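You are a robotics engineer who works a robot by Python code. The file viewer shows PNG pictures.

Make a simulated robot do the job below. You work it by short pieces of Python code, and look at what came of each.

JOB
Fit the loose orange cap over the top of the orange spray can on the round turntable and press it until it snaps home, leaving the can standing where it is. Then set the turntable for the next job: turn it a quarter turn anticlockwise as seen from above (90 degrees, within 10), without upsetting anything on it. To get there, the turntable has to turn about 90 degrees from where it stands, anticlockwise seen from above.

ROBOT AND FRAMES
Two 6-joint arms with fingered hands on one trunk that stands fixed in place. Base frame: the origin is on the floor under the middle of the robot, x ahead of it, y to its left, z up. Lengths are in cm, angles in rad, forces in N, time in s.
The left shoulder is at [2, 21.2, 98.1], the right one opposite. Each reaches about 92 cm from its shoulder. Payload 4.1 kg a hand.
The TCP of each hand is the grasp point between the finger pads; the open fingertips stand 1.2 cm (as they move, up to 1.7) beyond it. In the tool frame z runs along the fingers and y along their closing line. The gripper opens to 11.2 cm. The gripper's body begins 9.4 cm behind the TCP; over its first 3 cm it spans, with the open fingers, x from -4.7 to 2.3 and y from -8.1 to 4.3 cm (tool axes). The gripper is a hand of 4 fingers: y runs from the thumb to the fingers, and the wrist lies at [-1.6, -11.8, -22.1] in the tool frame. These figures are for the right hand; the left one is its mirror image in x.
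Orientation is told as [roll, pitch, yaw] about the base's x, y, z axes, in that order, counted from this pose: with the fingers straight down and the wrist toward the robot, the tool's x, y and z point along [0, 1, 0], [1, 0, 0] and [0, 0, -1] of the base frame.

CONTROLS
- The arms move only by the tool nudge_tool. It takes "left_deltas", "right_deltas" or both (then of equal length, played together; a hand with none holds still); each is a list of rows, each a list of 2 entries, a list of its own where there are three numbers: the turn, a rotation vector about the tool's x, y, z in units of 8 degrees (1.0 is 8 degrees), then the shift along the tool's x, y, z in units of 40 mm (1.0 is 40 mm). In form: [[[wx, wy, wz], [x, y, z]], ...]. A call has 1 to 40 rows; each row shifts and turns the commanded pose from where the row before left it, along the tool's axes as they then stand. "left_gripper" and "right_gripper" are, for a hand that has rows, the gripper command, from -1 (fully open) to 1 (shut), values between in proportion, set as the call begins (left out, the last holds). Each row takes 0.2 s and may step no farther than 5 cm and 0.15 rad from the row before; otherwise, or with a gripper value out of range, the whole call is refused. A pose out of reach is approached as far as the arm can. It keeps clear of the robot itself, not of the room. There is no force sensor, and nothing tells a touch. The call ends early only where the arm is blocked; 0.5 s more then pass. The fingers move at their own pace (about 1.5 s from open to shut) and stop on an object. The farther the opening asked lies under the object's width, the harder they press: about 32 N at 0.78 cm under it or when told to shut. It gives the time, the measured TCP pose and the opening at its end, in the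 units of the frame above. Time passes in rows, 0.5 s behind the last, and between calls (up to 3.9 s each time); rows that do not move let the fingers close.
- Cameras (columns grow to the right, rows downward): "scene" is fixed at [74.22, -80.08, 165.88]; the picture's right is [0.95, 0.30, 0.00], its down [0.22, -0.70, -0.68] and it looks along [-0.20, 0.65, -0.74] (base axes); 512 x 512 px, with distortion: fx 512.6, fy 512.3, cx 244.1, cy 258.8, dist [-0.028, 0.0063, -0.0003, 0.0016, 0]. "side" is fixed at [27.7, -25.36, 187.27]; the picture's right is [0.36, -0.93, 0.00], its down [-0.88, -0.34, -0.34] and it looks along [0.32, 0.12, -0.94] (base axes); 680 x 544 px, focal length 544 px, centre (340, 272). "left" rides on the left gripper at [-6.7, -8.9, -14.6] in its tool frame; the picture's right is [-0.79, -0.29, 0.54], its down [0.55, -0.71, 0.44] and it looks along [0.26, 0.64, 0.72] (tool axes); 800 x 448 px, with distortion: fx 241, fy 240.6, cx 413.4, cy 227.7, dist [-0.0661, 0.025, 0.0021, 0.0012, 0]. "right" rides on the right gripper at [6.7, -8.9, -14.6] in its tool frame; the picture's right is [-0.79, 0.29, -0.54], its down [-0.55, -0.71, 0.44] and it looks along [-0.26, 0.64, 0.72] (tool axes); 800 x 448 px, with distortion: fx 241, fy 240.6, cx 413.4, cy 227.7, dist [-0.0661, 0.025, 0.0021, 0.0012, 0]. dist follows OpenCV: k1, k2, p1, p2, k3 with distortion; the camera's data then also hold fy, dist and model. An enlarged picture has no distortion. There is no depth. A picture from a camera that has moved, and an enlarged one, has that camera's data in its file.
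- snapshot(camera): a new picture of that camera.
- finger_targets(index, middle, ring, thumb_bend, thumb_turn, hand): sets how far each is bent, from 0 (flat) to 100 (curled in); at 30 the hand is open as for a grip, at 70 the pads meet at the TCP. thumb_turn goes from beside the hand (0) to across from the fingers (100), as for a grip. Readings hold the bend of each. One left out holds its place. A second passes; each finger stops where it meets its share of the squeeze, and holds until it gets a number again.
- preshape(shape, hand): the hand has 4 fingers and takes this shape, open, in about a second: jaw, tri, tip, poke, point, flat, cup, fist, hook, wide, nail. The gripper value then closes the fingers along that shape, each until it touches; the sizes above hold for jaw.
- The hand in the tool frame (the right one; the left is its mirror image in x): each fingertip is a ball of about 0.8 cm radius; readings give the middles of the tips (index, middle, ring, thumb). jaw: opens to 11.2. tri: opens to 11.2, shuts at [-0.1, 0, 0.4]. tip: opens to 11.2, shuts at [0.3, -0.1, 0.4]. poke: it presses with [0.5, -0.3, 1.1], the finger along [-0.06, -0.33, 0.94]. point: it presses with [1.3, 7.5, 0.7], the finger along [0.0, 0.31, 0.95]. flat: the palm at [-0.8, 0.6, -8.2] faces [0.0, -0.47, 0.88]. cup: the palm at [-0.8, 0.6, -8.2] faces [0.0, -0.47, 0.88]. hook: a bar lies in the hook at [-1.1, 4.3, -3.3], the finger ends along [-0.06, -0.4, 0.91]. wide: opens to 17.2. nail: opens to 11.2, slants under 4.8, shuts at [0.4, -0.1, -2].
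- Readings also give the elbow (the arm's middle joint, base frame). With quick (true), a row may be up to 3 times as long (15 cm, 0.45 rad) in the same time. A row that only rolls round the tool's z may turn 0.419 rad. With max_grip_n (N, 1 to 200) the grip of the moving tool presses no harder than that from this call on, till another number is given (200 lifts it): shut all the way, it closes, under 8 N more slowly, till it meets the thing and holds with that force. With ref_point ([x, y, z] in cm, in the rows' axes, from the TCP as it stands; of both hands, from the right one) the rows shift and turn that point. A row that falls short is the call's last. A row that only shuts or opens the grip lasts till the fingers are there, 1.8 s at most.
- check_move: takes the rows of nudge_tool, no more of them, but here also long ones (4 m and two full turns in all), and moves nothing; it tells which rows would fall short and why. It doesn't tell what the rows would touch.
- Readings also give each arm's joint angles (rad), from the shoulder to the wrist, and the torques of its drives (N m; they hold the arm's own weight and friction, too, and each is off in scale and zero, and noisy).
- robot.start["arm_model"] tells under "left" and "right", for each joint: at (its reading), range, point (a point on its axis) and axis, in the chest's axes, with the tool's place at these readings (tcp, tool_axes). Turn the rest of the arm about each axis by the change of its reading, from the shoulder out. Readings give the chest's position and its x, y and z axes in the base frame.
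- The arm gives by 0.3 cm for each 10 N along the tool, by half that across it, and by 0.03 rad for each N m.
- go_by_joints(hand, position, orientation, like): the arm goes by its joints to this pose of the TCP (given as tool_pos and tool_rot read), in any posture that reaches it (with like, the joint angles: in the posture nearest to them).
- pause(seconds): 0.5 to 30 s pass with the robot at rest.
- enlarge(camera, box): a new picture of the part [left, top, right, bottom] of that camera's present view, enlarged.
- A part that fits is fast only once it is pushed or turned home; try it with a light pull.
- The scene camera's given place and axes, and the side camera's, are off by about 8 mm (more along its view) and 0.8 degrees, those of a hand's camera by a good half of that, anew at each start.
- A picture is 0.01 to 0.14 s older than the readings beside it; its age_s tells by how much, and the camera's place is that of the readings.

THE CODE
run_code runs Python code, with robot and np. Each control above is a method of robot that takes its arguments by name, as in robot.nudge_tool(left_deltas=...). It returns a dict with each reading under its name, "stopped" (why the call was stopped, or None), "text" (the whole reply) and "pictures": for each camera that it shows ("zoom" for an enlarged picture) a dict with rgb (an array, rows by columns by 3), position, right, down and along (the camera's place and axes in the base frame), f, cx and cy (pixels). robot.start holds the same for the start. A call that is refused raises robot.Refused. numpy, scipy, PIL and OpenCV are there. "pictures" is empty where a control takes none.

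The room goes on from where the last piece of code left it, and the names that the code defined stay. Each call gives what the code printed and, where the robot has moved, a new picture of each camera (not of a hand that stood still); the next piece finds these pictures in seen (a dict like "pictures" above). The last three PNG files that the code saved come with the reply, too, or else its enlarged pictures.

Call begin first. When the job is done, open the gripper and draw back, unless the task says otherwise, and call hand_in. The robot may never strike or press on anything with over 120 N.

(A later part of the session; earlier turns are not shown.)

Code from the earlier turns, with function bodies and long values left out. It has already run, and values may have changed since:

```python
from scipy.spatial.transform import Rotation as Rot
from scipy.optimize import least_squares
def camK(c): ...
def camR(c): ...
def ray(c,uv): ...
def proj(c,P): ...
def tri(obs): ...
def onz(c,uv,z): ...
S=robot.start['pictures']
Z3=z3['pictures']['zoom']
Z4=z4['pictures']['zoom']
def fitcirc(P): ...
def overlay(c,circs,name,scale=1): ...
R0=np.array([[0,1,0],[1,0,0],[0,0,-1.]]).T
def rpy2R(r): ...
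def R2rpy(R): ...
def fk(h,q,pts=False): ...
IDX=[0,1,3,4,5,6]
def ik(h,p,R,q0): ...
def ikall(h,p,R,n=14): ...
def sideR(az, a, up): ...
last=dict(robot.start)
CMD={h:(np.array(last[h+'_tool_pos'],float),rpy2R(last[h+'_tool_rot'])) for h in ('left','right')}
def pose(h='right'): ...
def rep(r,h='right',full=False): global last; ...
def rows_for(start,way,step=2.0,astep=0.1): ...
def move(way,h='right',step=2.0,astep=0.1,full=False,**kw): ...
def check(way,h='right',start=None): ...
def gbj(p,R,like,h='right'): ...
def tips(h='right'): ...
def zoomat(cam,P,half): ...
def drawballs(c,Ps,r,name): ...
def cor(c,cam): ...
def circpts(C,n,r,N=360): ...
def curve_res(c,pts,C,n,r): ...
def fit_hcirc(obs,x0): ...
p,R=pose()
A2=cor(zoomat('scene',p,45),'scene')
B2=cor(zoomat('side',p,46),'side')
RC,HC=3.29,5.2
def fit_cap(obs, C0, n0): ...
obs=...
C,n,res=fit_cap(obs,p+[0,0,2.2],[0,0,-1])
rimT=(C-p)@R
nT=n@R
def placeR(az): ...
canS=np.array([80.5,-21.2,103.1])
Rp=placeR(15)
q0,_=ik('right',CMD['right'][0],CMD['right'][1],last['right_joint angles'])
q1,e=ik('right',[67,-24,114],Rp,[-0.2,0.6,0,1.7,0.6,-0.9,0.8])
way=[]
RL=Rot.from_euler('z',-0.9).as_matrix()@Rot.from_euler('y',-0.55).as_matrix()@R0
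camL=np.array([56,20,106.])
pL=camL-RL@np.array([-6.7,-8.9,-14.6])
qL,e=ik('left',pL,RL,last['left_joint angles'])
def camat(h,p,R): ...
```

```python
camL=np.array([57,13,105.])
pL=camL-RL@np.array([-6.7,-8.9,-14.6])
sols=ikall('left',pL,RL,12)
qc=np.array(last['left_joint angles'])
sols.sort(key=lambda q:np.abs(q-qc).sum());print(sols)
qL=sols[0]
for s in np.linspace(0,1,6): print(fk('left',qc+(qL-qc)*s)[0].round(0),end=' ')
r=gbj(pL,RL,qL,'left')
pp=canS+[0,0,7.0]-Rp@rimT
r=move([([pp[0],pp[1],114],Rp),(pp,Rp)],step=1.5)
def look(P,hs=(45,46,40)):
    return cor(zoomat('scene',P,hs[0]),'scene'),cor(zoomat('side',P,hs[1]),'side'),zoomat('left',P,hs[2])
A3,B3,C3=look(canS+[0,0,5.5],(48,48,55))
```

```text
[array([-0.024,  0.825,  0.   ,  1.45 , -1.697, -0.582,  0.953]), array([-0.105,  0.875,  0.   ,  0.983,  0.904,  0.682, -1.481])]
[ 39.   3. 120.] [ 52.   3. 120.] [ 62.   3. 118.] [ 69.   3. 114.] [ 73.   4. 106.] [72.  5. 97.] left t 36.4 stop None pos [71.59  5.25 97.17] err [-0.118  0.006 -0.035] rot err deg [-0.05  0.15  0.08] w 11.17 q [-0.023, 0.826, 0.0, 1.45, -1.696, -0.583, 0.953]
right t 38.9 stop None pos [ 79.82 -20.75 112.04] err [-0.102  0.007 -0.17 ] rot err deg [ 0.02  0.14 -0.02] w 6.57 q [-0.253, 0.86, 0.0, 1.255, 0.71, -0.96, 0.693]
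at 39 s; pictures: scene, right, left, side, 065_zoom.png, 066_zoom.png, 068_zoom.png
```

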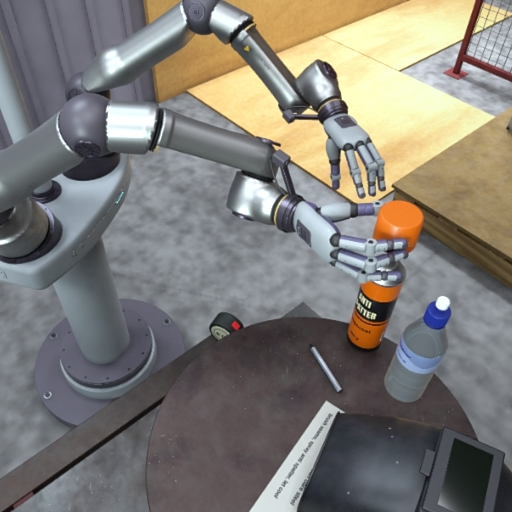

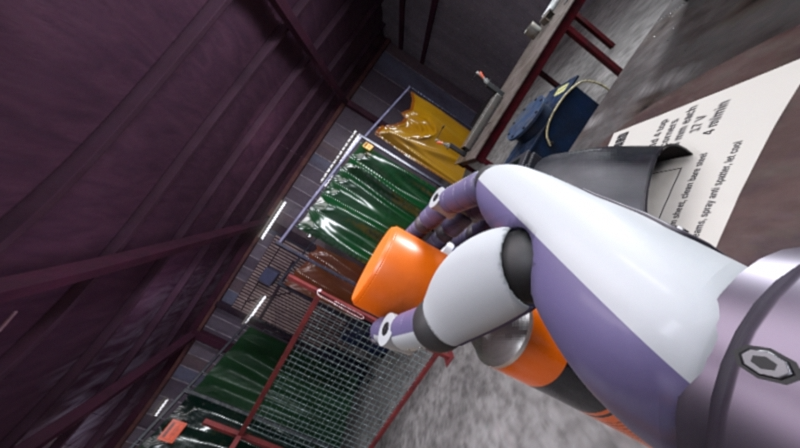

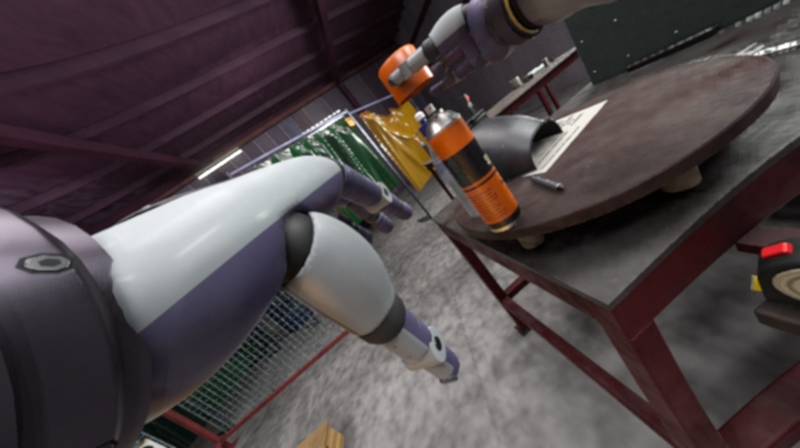

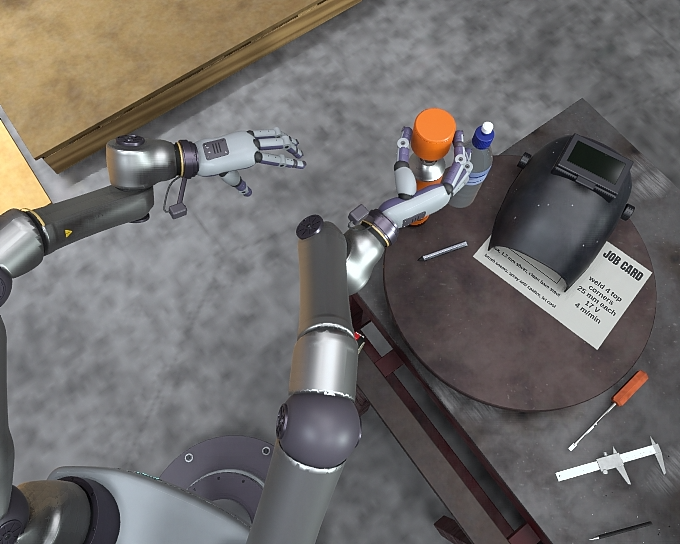

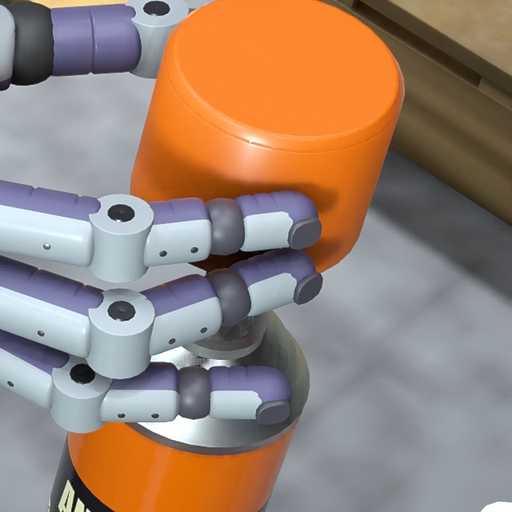

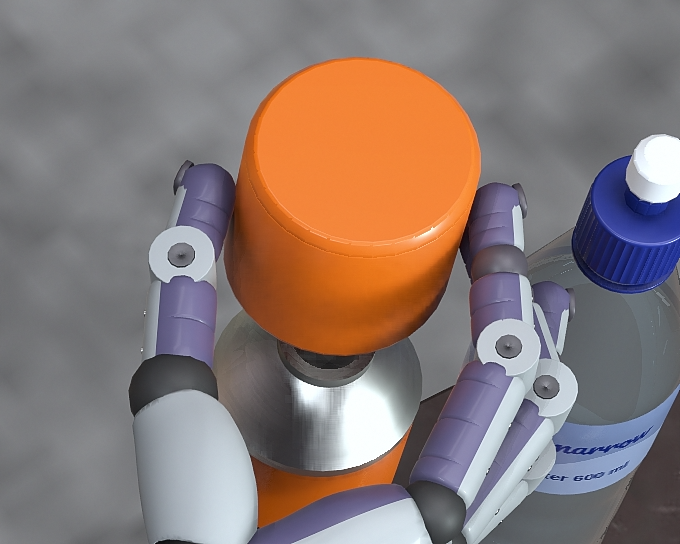

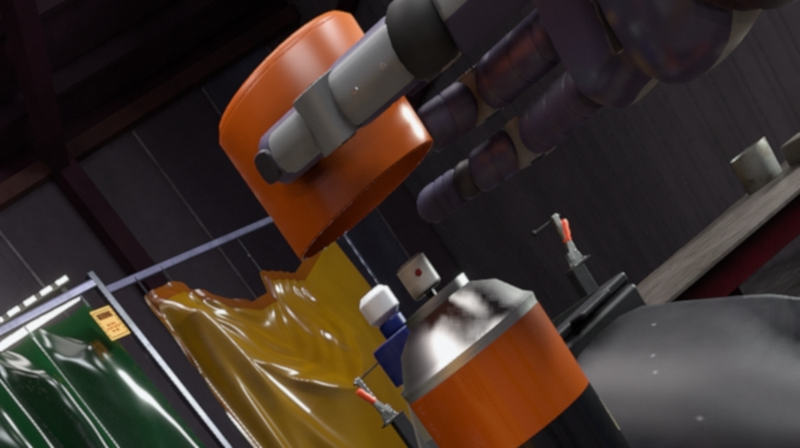

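```python
from scipy.ndimage import gaussian_filter, map_coordinates
def orange(c):
    im=c['rgb'].astype(float);return gaussian_filter((im[...,0]-im[...,2])/(im.sum(2)+40),0.8)
def snap(c,pts,rad=4):
    O=orange(c);gy,gx=np.gradient(O);out=[]
    for p in np.array(pts,float):
        x,y=int(p[0]),int(p[1]);w=(slice(max(0,y-rad),y+rad+1),slice(max(0,x-rad),x+rad+1))
        g=np.array([gx[w].sum(),gy[w].sum()]);g/=np.linalg.norm(g)
        t=np.arange(-rad,rad+.01,.1);v=map_coordinates(O,[p[1]+t*g[1],p[0]+t*g[0]],order=3,mode='nearest')
        out.append(p+g*t[np.argmax(np.gradient(v))])
    return np.array(out)
def sil_res(c,pts,C,n,r):
    out=[]
    for p in pts:
        o,v=ray(c,p);w=np.cross(v,n);w/=np.linalg.norm(w);out.append(abs((o-C)@w)-r)
    return out
def fit_cyl(obs,C0,n0=(0,0,1),r0=3.3,fixn=False):
    def nn(x):
        n=np.array(n0,float)+(0 if fixn else np.array([x[3],x[4],0]));return n/np.linalg.norm(n)
    def f(x):
        n=nn(x);r=r0+x[5]
        return np.concatenate([sil_res(c,p,x[:3],n,r) if d is None else curve_res(c,p,x[:3]+d*n,n,r) for c,p,d in obs]+[1e-3*x[3:]])
    s=least_squares(f,np.r_[C0,0,0,0],loss='soft_l1',f_scale=.05);return s.x[:3],nn(s.x),r0+s.x[5],s.fun[:-3].round(2)
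capobs=[(A3,snap(A3,[(157,80),(148,115),(133,180),(400,112),(380,175),(360,238)]),None),
        (A3,snap(A3,[(326,270),(347,255)]),0),
        (B3,snap(B3,[(246,140),(243,155),(226,248),(478,183),(455,262),(448,285)]),None),
        (B3,snap(B3,[(236,298),(270,335),(300,350),(390,346),(430,316)]),0)]
print('cap',fit_cyl(capobs,[80.5,-21.2,110]))
canobs=[(A3,snap(A3,[(68,445),(289,445),(278,480),(268,505)]),None),(A3,snap(A3,[(140,429),(180,449),(225,455),(262,447)]),0),
        (B3,snap(B3,[(408,440),(400,465)]),None),(B3,snap(B3,[(262,464),(315,477),(360,471),(395,450)]),0),
        (cor(Z4,'side'),snap(Z4,[(160,255),(156,272),(132,385),(124,425),(306,290),(297,315),(268,400),(253,440)]),None),
        (cor(Z3,'scene'),snap(Z3,[(150,115),(144,138),(120,225),(109,270),(261,148),(251,172),(221,258),(204,303)]),None)]
print('can',fit_cyl(canobs,canS))
print('can vertical',fit_cyl(canobs,canS,fixn=True))
# left camera, same picture
def left_rel(C,cp,kp,Cc,n):
    out=[]
    for pts,C0,nn in((cp,Cc,n),(kp,canS,np.array([0,0,1.]))):
        for p in snap(C,pts):
            o,v=ray(C,p);w=np.cross(v,nn);w/=np.linalg.norm(w);out.append(((o-C0)@w).round(2))
    return out
Cc,n,_,_=fit_cyl(capobs,[80.5,-21.2,110])
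print(left_rel(C3,[(222,146),(245,178),(280,228),(298,253),(358,25),(412,108),(428,132)],[(415,412),(435,443),(545,314),(582,370)],Cc,n))
```

```text
cap (array([ 80.354, -20.763, 110.056]), array([-0.018,  0.011,  1.   ]), np.float64(3.2437847391967267), array([-0.01,  0.01,  0.03, -0.05, -0.01, -0.02, -0.05, -0.03, -0.01,  0.01,  0.02, -0.01,  0.01,  0.01, -0.01,  0.02,  0.03,  0.01,  0.01]))
can (array([ 80.493, -21.165, 102.864]), array([0.005, 0.   , 1.   ]), np.float64(3.228881621126193), array([-0.09, -0.01, -0.  , -0.06, -0.04, -0.04, -0.01, -0.01,  0.04,  0.04,  0.04,  0.06,  0.04,  0.06,  0.07,  0.07,  0.08, -0.04,  0.05, -0.01,
        0.01,  0.  ,  0.02,  0.01, -0.04,  0.02, -0.05, -0.07, -0.01,  0.04]))
can vertical (array([ 80.46 , -21.166, 102.868]), array([0., 0., 1.]), np.float64(3.2284304079696713), array([-0.1 ,  0.01,  0.01, -0.06, -0.03, -0.04, -0.03, -0.04,  0.04,  0.04,  0.07,  0.09,  0.06,  0.07,  0.07,  0.07,  0.09, -0.03,  0.05, -0.01,
        0.01,  0.  , -0.  ,  0.  , -0.01,  0.08, -0.03, -0.06, -0.04, -0.02]))
[np.float64(-3.75), np.float64(-3.74), np.float64(-3.73), np.float64(-3.72), np.float64(2.84), np.float64(2.84), np.float64(2.93), np.float64(-3.57), np.float64(-3.56), np.float64(2.97), np.float64(2.9)]
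at 39 s; pictures: none, as the robot has not moved
```

```python
p,R=pose();rimT=(Cc-p)@R;nT=np.array([-0.020,0.011,1.]);nT=(nT/np.linalg.norm(nT))@R;print(rimT,nT)
canS=np.array([80.46,-21.18,102.87])
Rp=placeR(15)
def capto(dz,dxy=(0,0)): return (canS+[dxy[0],dxy[1],dz]-Rp@rimT,Rp)
r=move([capto(7),capto(2.0)],step=.8)
r=robot.pause(seconds=.5);rep(r)
p,R=pose();print('pred rim',p+R@rimT,R@nT)
A4,B4,C4=look(canS+[0,0,2.5],(46,46,48))
```

```text
[-2.036  0.119  0.25 ] [0.994 0.    0.113]
right t 40.9 stop None pos [ 79.95 -21.21 106.81] err [-0.015 -0.022 -0.055] rot err deg [ 0.    0.03 -0.  ] w 6.57 q [-0.222, 0.92, 0.0, 1.306, 0.656, -1.016, 0.791]
right t 41.4 stop None pos [ 79.95 -21.2  106.82] err [-0.015 -0.012 -0.045] rot err deg [ 0.    0.03 -0.  ] w 6.57 q [-0.222, 0.92, 0.0, 1.306, 0.656, -1.014, 0.789]
pred rim [ 80.443 -21.191 104.825] [ 0.001 -0.     1.   ]
at 41 s; pictures: scene, right, side, 072_zoom.png, 073_zoom.png, 075_zoom.png
```

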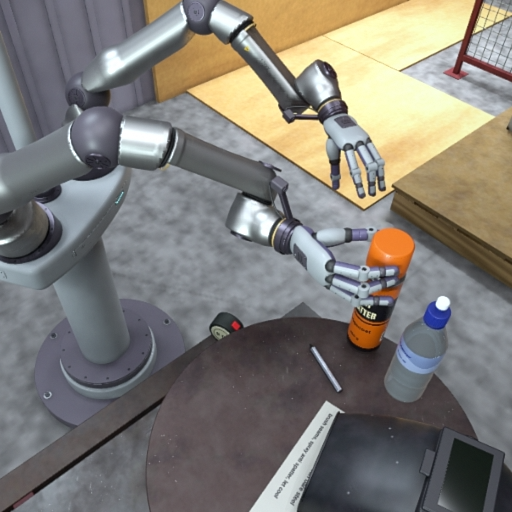

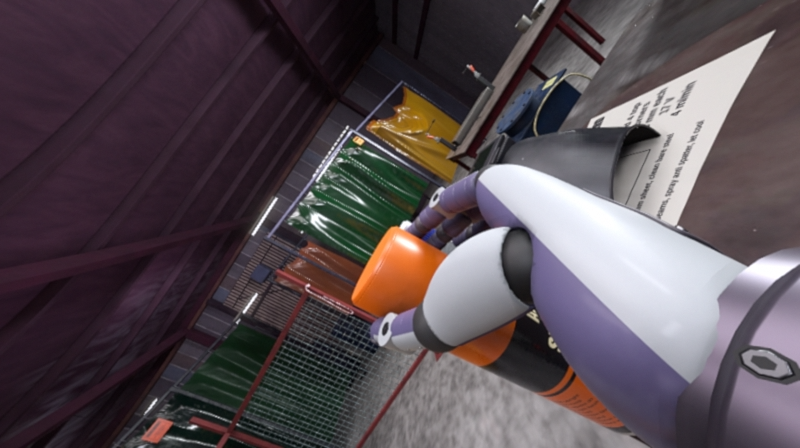

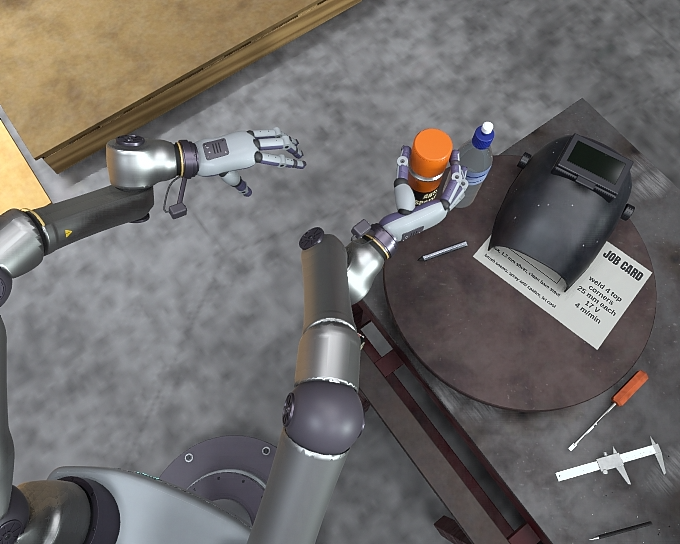

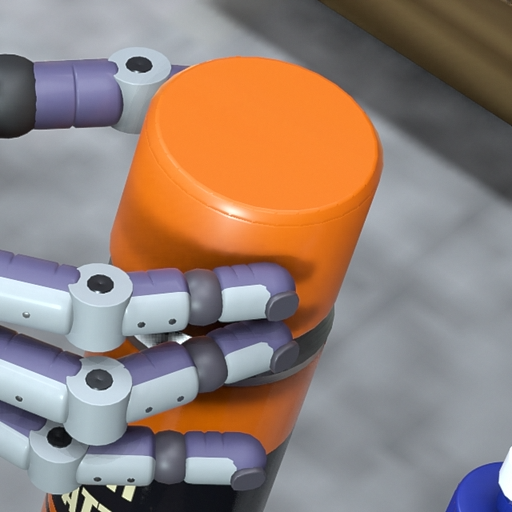

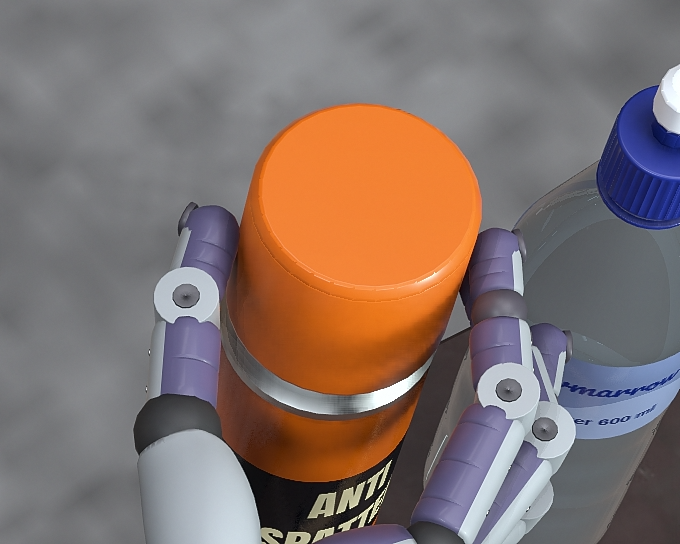

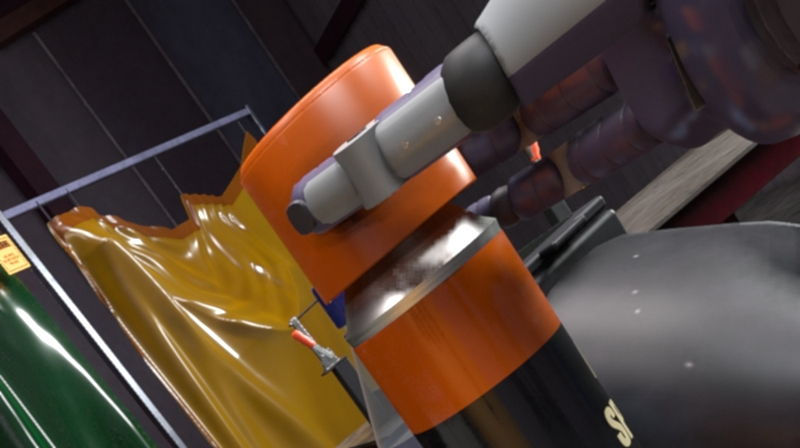

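```python
def off(C,pts,C0,n=np.array([0,0,1.])):
    out=[]
    for p in snap(C,pts):
        o,v=ray(C,p);w=np.cross(v,n);w/=np.linalg.norm(w);out.append(round(float((o-C0)@w),2))
    return out
print('scene cap',off(A4,[(138,143),(125,195),(113,235),(379,180),(358,240),(337,296)],canS),'can',off(A4,[(316,370),(300,410)],canS))
print('side cap',off(B4,[(249,190),(245,205),(479,228),(455,308),(447,325)],canS),'can',off(B4,[(418,400),(409,425)],canS))
print('left cap',off(C4,[(250,195),(285,243),(320,290),(395,54),(408,74),(468,166)],canS),'can',off(C4,[(365,362),(405,417),(512,245),(552,308)],canS))
for dz in (1.2,0.7,0.3):
    r=move([capto(dz)],step=.3,full=True);p,R=pose();print('pred rim',p+R@rimT-canS,R@nT)
A5,B5,C5=look(canS+[0,0,2.5],(46,46,38))
```

```text
scene cap [-3.34, -3.38, -3.4, 3.11, 3.12, 3.11] can [3.24, 3.24]
side cap [-3.23, -3.24, 3.25, 3.29, 3.29] can [3.24, 3.24]
left cap [-3.49, -3.48, -3.5, 3.0, 2.93, 3.03] can [-3.59, -3.56, 2.92, 2.87]
right t 42.3 stop None pos [ 79.94 -21.16 106.14] err [-0.025  0.028  0.075] rot err deg [ 0.    0.03 -0.  ] w 6.57 q [-0.216, 0.932, 0.0, 1.307, 0.646, -1.025, 0.805]
  bend [44.0, 43.0, 28.0, 37.0, 98.0] tips [[1.06, 4.37, 0.53], [-1.16, 4.53, 0.78], [-3.31, 6.73, -0.05], [0.38, -3.68, 0.59]] tau [-5.9, -15.28, 0.2, -5.5, -1.57, -0.96, -0.04]
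pred rim [-0.027  0.029  1.275] [ 0.001 -0.     1.   ]
right t 43.1 stop None pos [ 79.99 -21.18 105.52] err [ 0.025  0.008 -0.045] rot err deg [ 0.    0.03 -0.  ] w 6.57 q [-0.215, 0.942, 0.0, 1.307, 0.639, -1.031, 0.813]
  bend [44.0, 43.0, 28.0, 37.0, 98.0] tips [[1.06, 4.37, 0.53], [-1.16, 4.53, 0.78], [-3.31, 6.73, -0.05], [0.38, -3.68, 0.59]] tau [-5.24, -14.78, 0.1, -5.42, -1.43, -0.95, -0.07]
pred rim [0.023 0.009 0.655] [ 0.001 -0.     1.   ]
right t 43.8 stop None pos [ 80.03 -21.24 105.46] err [ 0.065 -0.052  0.295] rot err deg [-0.01 -0.15 -0.  ] w 6.57 q [-0.213, 0.946, 0.0, 1.312, 0.632, -1.04, 0.822]
  bend [43.0, 43.0, 28.0, 37.0, 97.0] tips [[1.06, 4.37, 0.53], [-1.16, 4.53, 0.78], [-3.31, 6.73, -0.05], [0.51, -3.73, 0.56]] tau [-4.52, -12.7, -0.06, -4.11, -0.76, -0.39, -0.14]
pred rim [ 0.07  -0.052  0.597] [-0.003  0.     1.   ]
at 44 s; pictures: scene, right, side, 080_zoom.png, 081_zoom.png, 083_zoom.png
```

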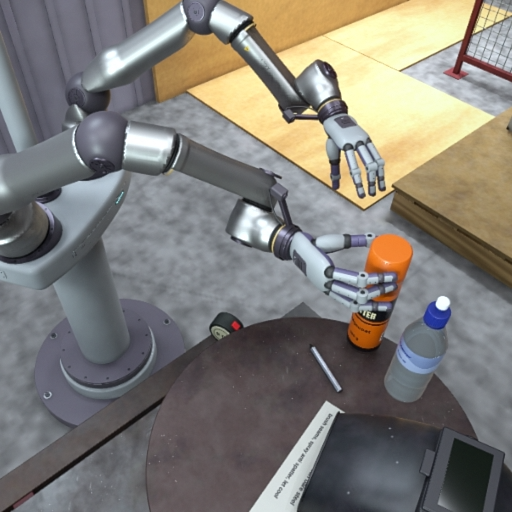

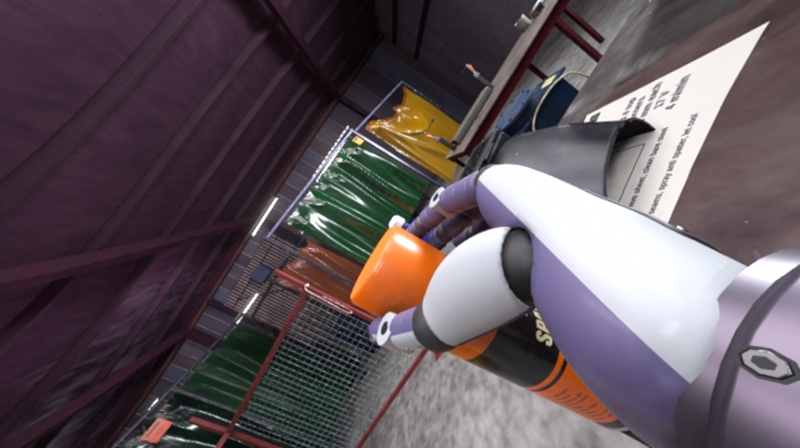

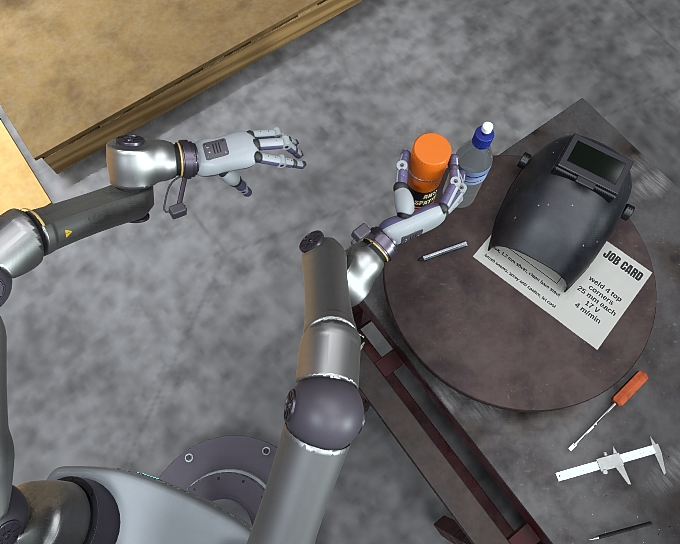

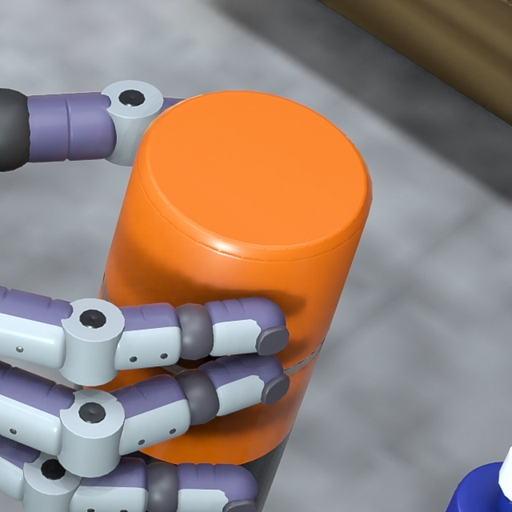

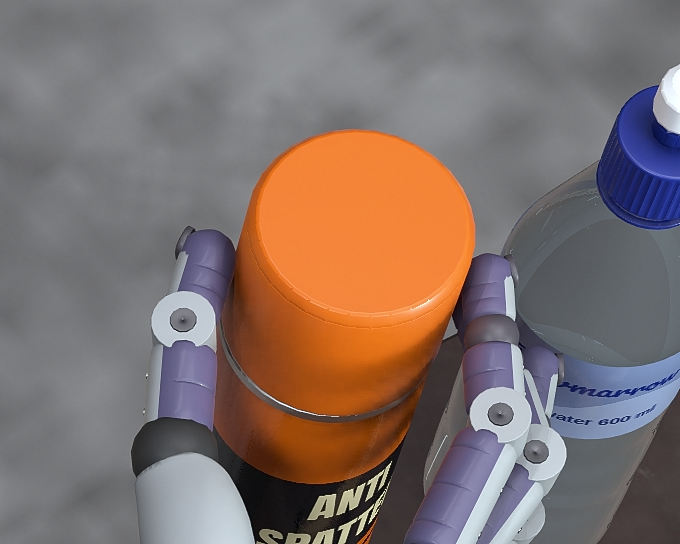

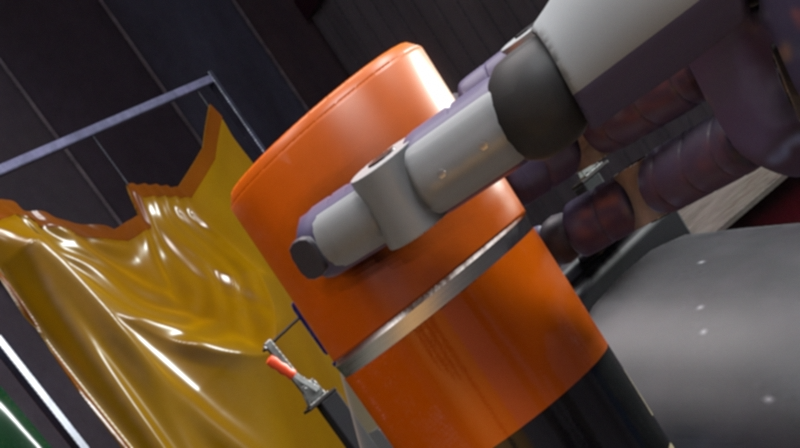

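```python
r=move([capto(0.5)],step=.3,full=True)
r=robot.finger_targets(index=28,middle=28,thumb_bend=28,hand='right');rep(r,full=True)
r=robot.pause(seconds=.6);rep(r,full=True)
A6,B6,C6=look(canS+[0,0,2.5],(46,46,38))
```

```text
right t 44.1 stop None pos [ 80.03 -21.19 105.48] err [ 0.065 -0.002  0.115] rot err deg [ 0.03 -0.08 -0.17] w 6.55 q [-0.215, 0.944, 0.0, 1.312, 0.634, -1.04, 0.819]
  bend [43.0, 43.0, 28.0, 37.0, 97.0] tips [[1.06, 4.37, 0.53], [-1.16, 4.53, 0.78], [-3.31, 6.73, -0.05], [0.51, -3.73, 0.56]] tau [-5.47, -13.89, -0.01, -4.36, -0.91, -0.45, -0.16]
right t 45.4 stop None pos [ 79.91 -21.17 105.31] err [-0.055  0.018 -0.055] rot err deg [-0.06  0.25 -0.06] w 9.09 q [-0.215, 0.944, 0.0, 1.314, 0.637, -1.037, 0.819]
  bend [36.0, 28.0, 28.0, 34.0, 98.0] tips [[1.13, 5.42, 0.6], [-1.16, 6.65, 0.61], [-3.31, 6.73, -0.05], [-0.03, -5.27, 0.55]] tau [-5.59, -15.12, 0.06, -5.4, -1.52, -0.92, -0.05]
right t 46.0 stop None pos [ 79.91 -21.18 105.35] err [-0.055  0.008 -0.015] rot err deg [-0.06  0.25 -0.06] w 11.27 q [-0.215, 0.944, 0.0, 1.314, 0.637, -1.037, 0.819]
  bend [31.0, 28.0, 28.0, 29.0, 99.0] tips [[1.16, 6.03, 0.42], [-1.1, 6.79, 0.39], [-3.31, 6.73, -0.05], [-0.34, -6.44, 0.23]] tau [-5.72, -14.92, 0.02, -5.77, -1.46, -0.94, -0.02]
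at 46 s; pictures: scene, right, side, 088_zoom.png, 089_zoom.png, 091_zoom.png
```

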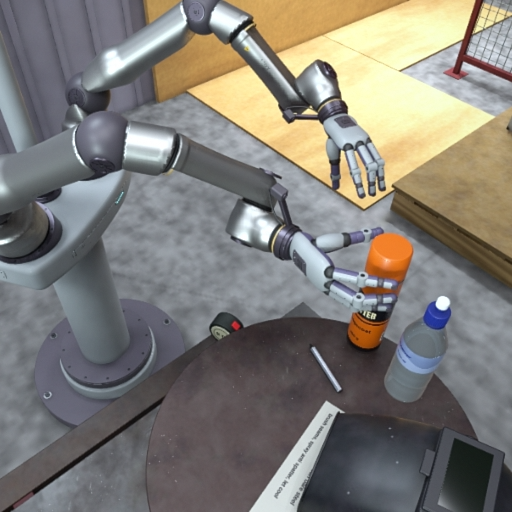

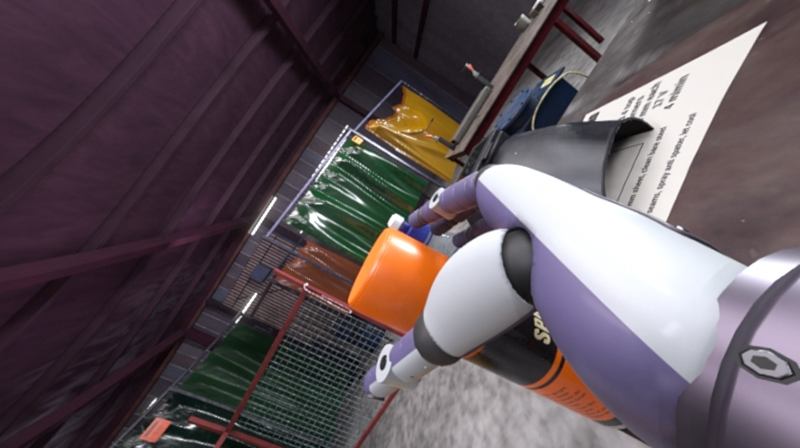

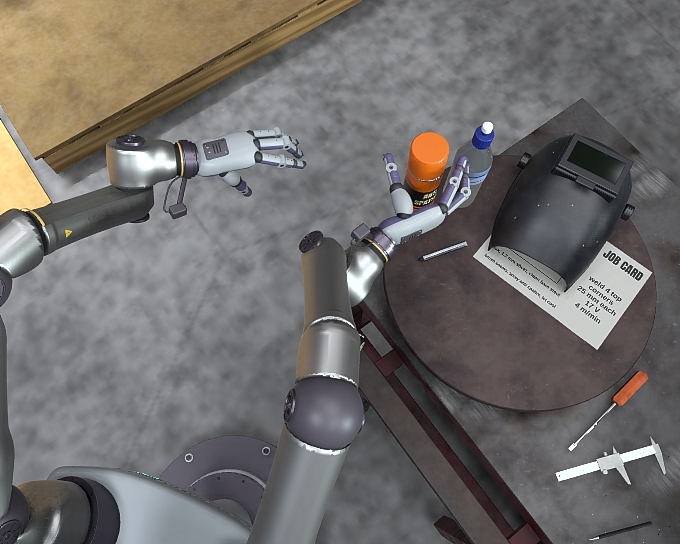

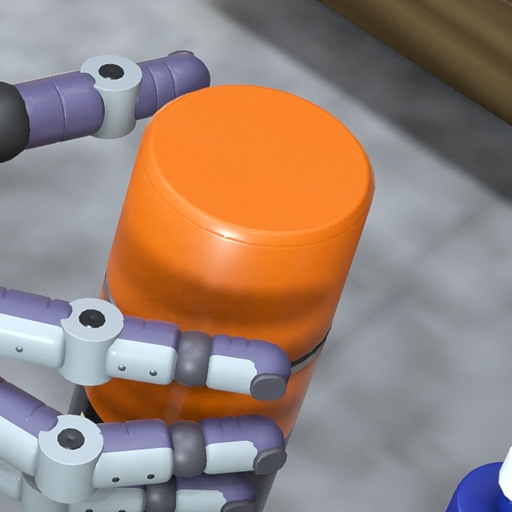

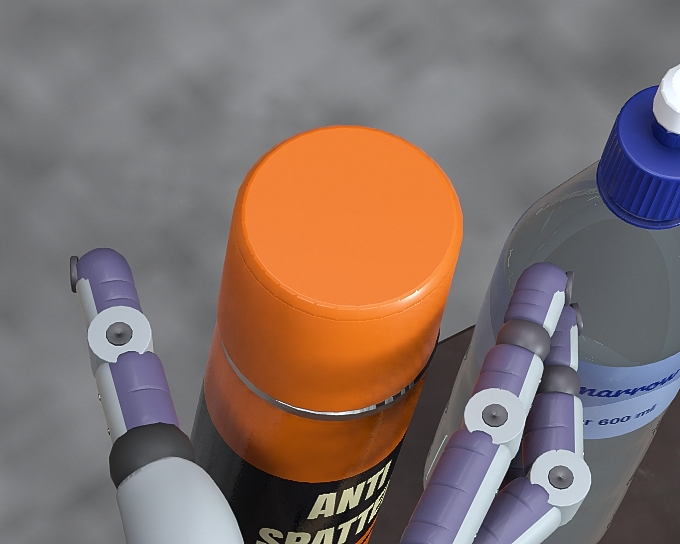

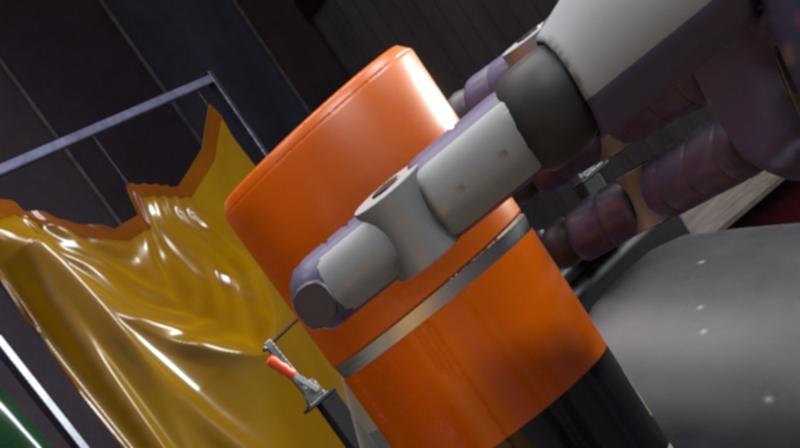

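```python
p,R=CMD['right'];back=-np.array([np.cos(np.radians(15)),np.sin(np.radians(15)),0])
r=move([(p+back*7,R),(p+back*14+[0,0,10],R)],step=1.5)
r=robot.preshape(shape='poke',hand='right');rep(r,full=True)
r=robot.pause(seconds=.8);rep(r,full=True)
def jac(h,q,pt):
    p,R=fk(h,q);J=np.zeros((6,6))
    for k,i in enumerate(IDX):
        d=np.array(q,float);d[i]+=1e-5;p2,R2=fk(h,d)
        J[:3,k]=(p2+R2@pt-p-R@pt)/1e-5/100;J[3:,k]=Rot.from_matrix(R2@R.T).as_rotvec()/1e-5
    return J
tipT=np.array(last['right_fingertips'][0])
top=canS+[0,0,5.7+0.8]
def pokeR(yaw,pitch): return Rot.from_euler('z',yaw,degrees=True).as_matrix()@Rot.from_euler('y',-pitch,degrees=True).as_matrix()@R0
for yaw in (-25,0,25):
  for pitch in (20,30,40,50):
    Rk=pokeR(yaw,pitch)
    for q in ikall('right',top-Rk@tipT,Rk,6):
        J=jac('right',q,tipT);print(yaw,pitch,q.round(2),'smin',np.linalg.svd(J)[1][-1].round(3),'tau/10N',(J[2]*10).round(1))
A7,B7,C7=look(canS+[0,0,2.5],(46,46,38))
```

```text
right t 49.2 stop None pos [ 66.55 -24.86 115.2 ] err [ 0.108 -0.048 -0.165] rot err deg [ 0.05  0.28 -0.06] w 11.68 q [-0.278, 0.485, 0.0, 1.854, 0.674, -1.129, 0.831]
right t 50.8 stop None pos [ 66.54 -24.86 115.21] err [ 0.098 -0.048 -0.155] rot err deg [-0.06  0.25 -0.06] w 0.0 q [-0.278, 0.485, 0.0, 1.854, 0.674, -1.131, 0.831]
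  bend [68.0, 86.0, 91.0, 100.0, 94.0] tips [[0.73, 0.67, 0.52], [-1.04, -1.05, -2.64], [-2.83, -1.93, -4.09], [1.21, 0.1, -4.2]] tau [-4.33, -9.8, -0.17, -5.17, -1.49, -0.84, -0.05]
right t 51.6 stop None pos [ 66.55 -24.86 115.2 ] err [ 0.108 -0.048 -0.165] rot err deg [-0.06  0.25 -0.06] w 0.0 q [-0.278, 0.485, 0.0, 1.854, 0.672, -1.131, 0.831]
  bend [71.0, 90.0, 94.0, 100.0, 100.0] tips [[0.54, -0.04, 0.37], [-1.14, -1.5, -3.43], [-2.67, -2.18, -4.45], [0.71, -0.34, -4.57]] tau [-3.98, -10.34, -0.22, -5.4, -1.44, -0.94, 0.01]
-25 30 [-0.21  0.92  0.    0.53  2.02 -0.83 -2.3 ] smin 0.057 tau/10N [-2.7 -7.2 -4.4 -0.6  1.5  0.2]
-25 30 [-0.25  0.85  0.    1.09 -1.61  0.76  1.54] smin 0.068 tau/10N [-2.7 -7.1 -4.5 -1.5 -0.2  0.2]
-25 40 [-0.25  0.85  0.    0.8   1.59 -0.73 -1.85] smin 0.077 tau/10N [-2.7 -7.1 -4.5 -1.1  0.7  0.2]
-25 40 [-0.21  0.8   0.    1.3  -2.05  0.8   1.95] smin 0.1 tau/10N [-2.7 -7.2 -4.6 -1.4  0.8  0.2]
-25 50 [-0.17  0.8   0.    1.41 -2.37  0.92  2.23] smin 0.126 tau/10N [-2.7 -7.3 -4.7 -1.2  1.5  0.2]
-25 50 [-0.29  0.84  0.    0.99  1.16 -0.8  -1.41] smin 0.093 tau/10N [-2.7 -7.1 -4.5 -1.6 -0.4  0.2]
0 20 [-0.22  0.95  0.    0.56 -0.57  0.73  0.27] smin 0.022 tau/10N [-2.7 -7.2 -4.3 -0.7 -1.8  0.2]
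0 30 [-0.12  0.73  0.    1.21 -1.51  0.25  1.23] smin 0.03 tau/10N [-2.7 -7.3 -4.8 -0.5 -0.8  0.2]
0 40 [-0.02  0.73  0.    0.98  2.25 -0.13 -2.59] smin 0.033 tau/10N [-2.7 -7.4 -4.8  0.6  2.   0.2]
0 40 [ 0.01  0.7   0.    1.27 -2.8   0.19  2.47] smin 0.06 tau/10N [-2.7 -7.4 -4.8  0.4  1.8  0.2]
0 50 [-0.17  0.71  0.    1.21  0.57 -0.35 -0.88] smin 0.061 tau/10N [-2.7 -7.3 -4.9 -0.8 -1.6  0.2]
25 30 [ 0.12  0.92  0.    0.63 -2.57 -0.66  2.11] smin 0.028 tau/10N [-2.7 -7.3 -4.3  1.7  1.   0.2]
25 40 [ 0.08  0.77  0.    1.15 -1.67 -0.39  1.18] smin 0.043 tau/10N [-2.7 -7.3 -4.6  0.9 -0.9  0.2]
25 40 [-0.02  0.83  0.    0.68  0.63  0.52 -1.02] smin 0.067 tau/10N [-2.7 -7.4 -4.6  0.8 -1.2  0.2]
25 50 [ 0.05  0.75  0.    1.3  -1.07 -0.51  0.6 ] smin 0.078 tau/10N [-2.7 -7.4 -4.7  0.4 -2.1  0.2]
at 52 s; pictures: scene, right, side, 096_zoom.png, 097_zoom.png, 099_zoom.png
```

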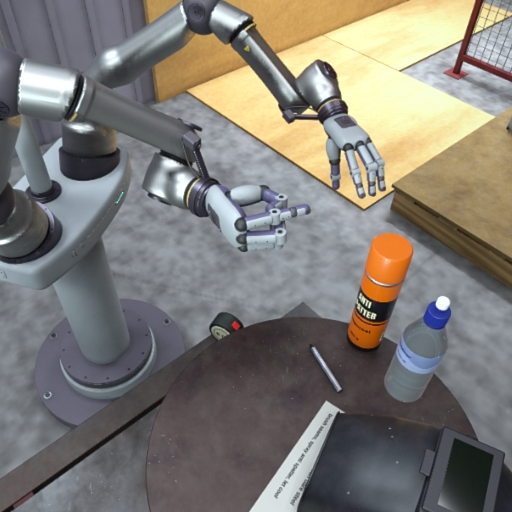

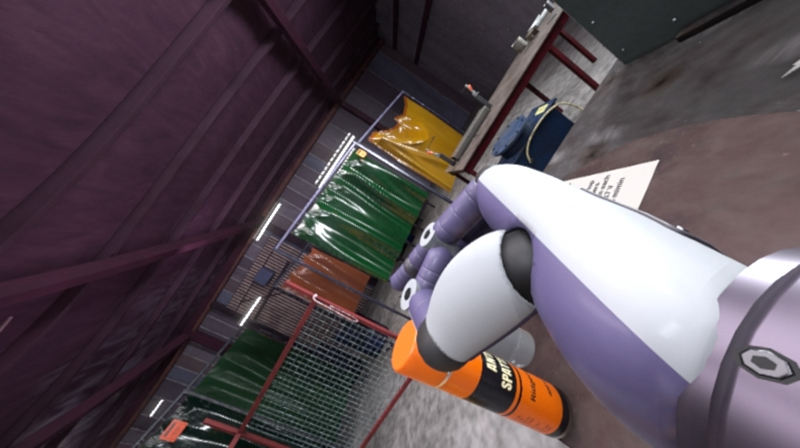

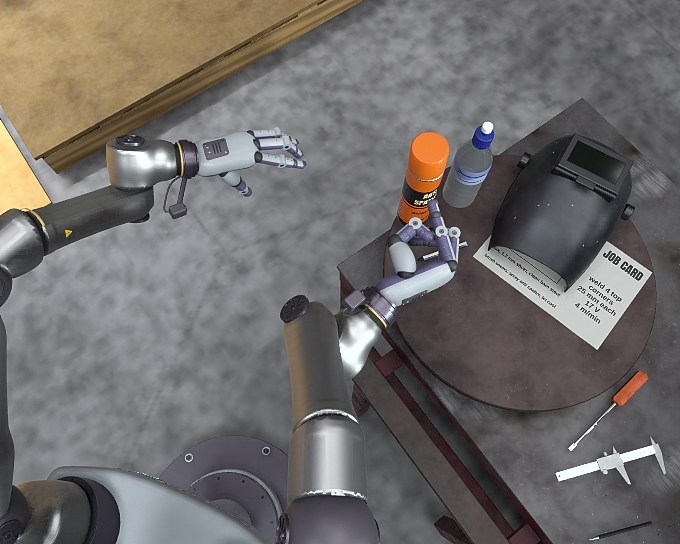

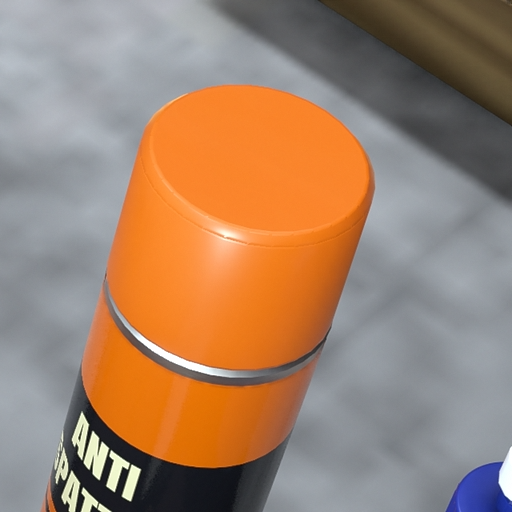

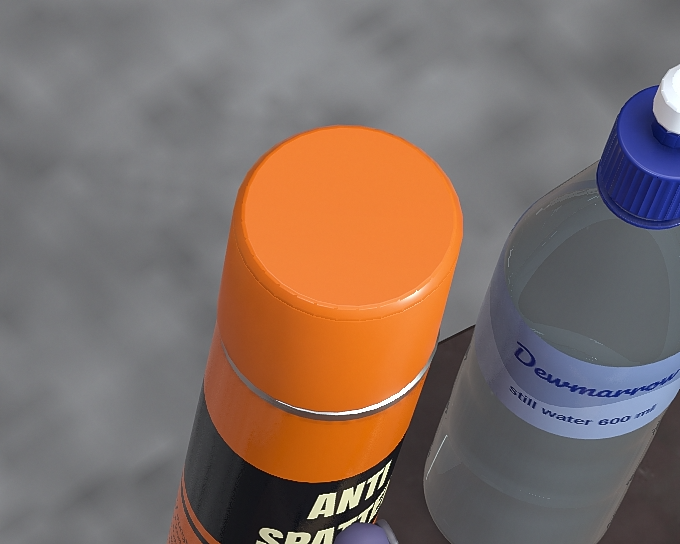

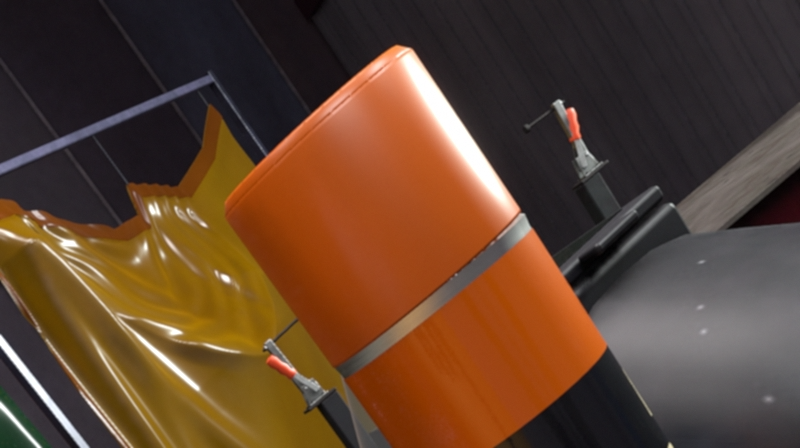

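```python
def capfit(A,B):
    obs=[(A,snap(A,[(136,160),(122,215),(108,268),(372,205),(354,262),(335,317)]),None),
         (A,snap(A,[(118,305),(160,345),(230,369),(280,364),(315,347)],3),0),
         (B,snap(B,[(231,225),(225,265),(219,308),(460,240),(450,285),(440,328)]),None),
         (B,snap(B,[(235,368),(270,397),(330,412),(380,402),(415,378)],2),0)]
    return fit_cyl(obs,canS+[0,0,.5])
print(capfit(A7,B7))
tipT=np.array(last['right_fingertips'][0])
for yaw,pitch in ((-25,28),(-20,28),(-30,30),(-25,25),(-25,30)):
    Rk=pokeR(yaw,pitch)
    for dz in (0,3):
        q,e=ik('right',top+[0,0,dz]-Rk@tipT,Rk,[-0.25,0.85,0,1.09,-1.61,0.76,1.54]);print(yaw,pitch,dz,q,round(e,2),np.linalg.svd(jac('right',q,tipT))[1][-1].round(3))
Rk=pokeR(-25,29)
pk0=np.array([68,-23,118.])
qk0,e=ik('right',pk0,Rk,[-0.25,0.85,0,1.09,-1.61,0.76,1.54]);print(qk0,e)
qc=np.array(last['right_joint angles'])
for s in np.linspace(0,1,9):
    p,R=fk('right',qc+(qk0-qc)*s);print(p.round(0),(p+R@[6.7,-8.9,-14.6]).round(0))
```

```text
(array([ 80.47 , -21.057, 103.362]), array([-0.013,  0.034,  0.999]), np.float64(3.2416378820317973), array([-0.01,  0.02,  0.03, -0.03, -0.02, -0.02, -0.05, -0.03, -0.04, -0.03,  0.  ,  0.01,  0.04,  0.03, -0.02,  0.01,  0.05,  0.05,  0.07,  0.08,
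        0.05,  0.02]))
-25 28 0 [-0.262  0.867  0.     1.027 -1.511  0.777  1.433] 0.0 0.061
-25 28 3 [-0.291  0.895  0.     0.872 -1.384  0.821  1.262] 0.0 0.047
-20 28 0 [-0.236  0.826  0.     1.09  -1.526  0.673  1.414] 0.0 0.062
-20 28 3 [-0.267  0.845  0.     0.952 -1.38   0.718  1.236] 0.0 0.051
-30 30 0 [-0.279  0.898  0.     1.009 -1.576  0.869  1.526] 0.0 0.064
-30 30 3 [-0.306  0.925  0.     0.857 -1.468  0.902  1.367] 0.0 0.047
-25 25 0 [-0.276  0.909  0.     0.898 -1.354  0.814  1.265] 0.0 0.049
-25 25 3 [-0.306  0.974  0.     0.657 -1.208  0.894  1.052] 0.0 0.025
-25 30 0 [-0.252  0.847  0.     1.093 -1.612  0.765  1.535] 0.0 0.068
-25 30 3 [-0.281  0.863  0.     0.965 -1.49   0.795  1.377] 0.0 0.056
[-0.346  0.451  0.     1.535 -1.593  0.853  1.578] 7.299410768983055e-14
[ 66. -25. 115.] [ 49. -20. 120.]
[ 69. -17. 117.] [ 51. -18. 122.]
[ 69. -11. 117.] [ 52. -15. 124.]
[ 68.  -6. 116.] [ 53. -13. 125.]
[ 67.  -5. 113.] [ 54. -10. 125.]
[ 66.  -7. 111.] [ 54.  -9. 125.]
[ 67. -11. 110.] [ 55.  -9. 125.]
[ 68. -17. 113.] [ 56.  -9. 125.]
[ 68. -23. 118.] [ 57. -11. 126.]
at 52 s; pictures: none, as the robot has not moved
```

```python
p,R=CMD['right']
r=move([([58,-29,118],R)],step=2.5)
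Rk=pokeR(-25,30)
pk0=np.array([60,-29,120.])
qk0,e=ik('right',pk0,Rk,[-0.25,0.85,0,1.09,-1.61,0.76,1.54])
qc=np.array(last['right_joint angles'])
print([fk('right',qc+(qk0-qc)*s)[0].round(0) for s in np.linspace(0,1,7)])
r=gbj(pk0,Rk,qk0)
tipT=np.array(last['right_fingertips'][0])
ctr=np.array([80.44,-21.2,108.55+0.8])
def tipto(dz,dxy=(0,0)): return (ctr+[dxy[0],dxy[1],dz]-Rk@tipT,Rk)
r=move([tipto(5,(-8,-1)),tipto(3),tipto(1.5)],step=1.5,full=True)
r=robot.pause(seconds=.5);rep(r)
A8,B8,C8=look(canS+[0,0,6],(46,46,42))
drawballs(A8,tips()[:1],.8,'a.png');drawballs(B8,tips()[:1],.8,'b.png');drawballs(C8,tips()[:1],.8,'c.png');print(tips()[0])
```

```text
right t 52.9 stop None pos [ 57.94 -29.05 118.02] err [-0.06 -0.05  0.02] rot err deg [-0.06  0.25 -0.06] w 0.0 q [-0.267, 0.223, 0.0, 2.129, 0.658, -1.134, 0.848]
[array([ 58., -29., 118.]), array([ 61., -19., 120.]), array([ 60., -12., 119.]), array([ 59., -10., 116.]), array([ 58., -13., 113.]), array([ 59., -21., 114.]), array([ 60., -29., 120.])]
right t 56.4 stop None pos [ 60.02 -29.01 119.96] err [ 0.02 -0.01 -0.04] rot err deg [0.13 0.04 0.13] w 0.0 q [-0.284, 0.176, 0.0, 1.826, -1.658, 0.796, 1.62]
right t 60.1 stop None pos [ 80.11 -21.54 111.23] err [0.034 0.086 0.04 ] rot err deg [0.13 0.04 0.19] w 0.0 q [-0.267, 0.859, 0.0, 1.021, -1.541, 0.775, 1.445]
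  bend [71.0, 90.0, 94.0, 100.0, 100.0] tips [[0.54, -0.04, 0.37], [-1.14, -1.5, -3.43], [-2.67, -2.18, -4.45], [0.71, -0.34, -4.57]] tau [-5.65, -14.77, 0.04, -6.01, -1.43, -0.3, 0.17]
right t 60.6 stop None pos [ 80.1  -21.56 111.23] err [0.024 0.066 0.04 ] rot err deg [0.13 0.04 0.19] w 0.0 q [-0.267, 0.857, 0.0, 1.023, -1.541, 0.775, 1.445]
[ 80.463 -21.132 110.89 ]
at 61 s; pictures: scene, right, side, a.png, b.png, c.png
```

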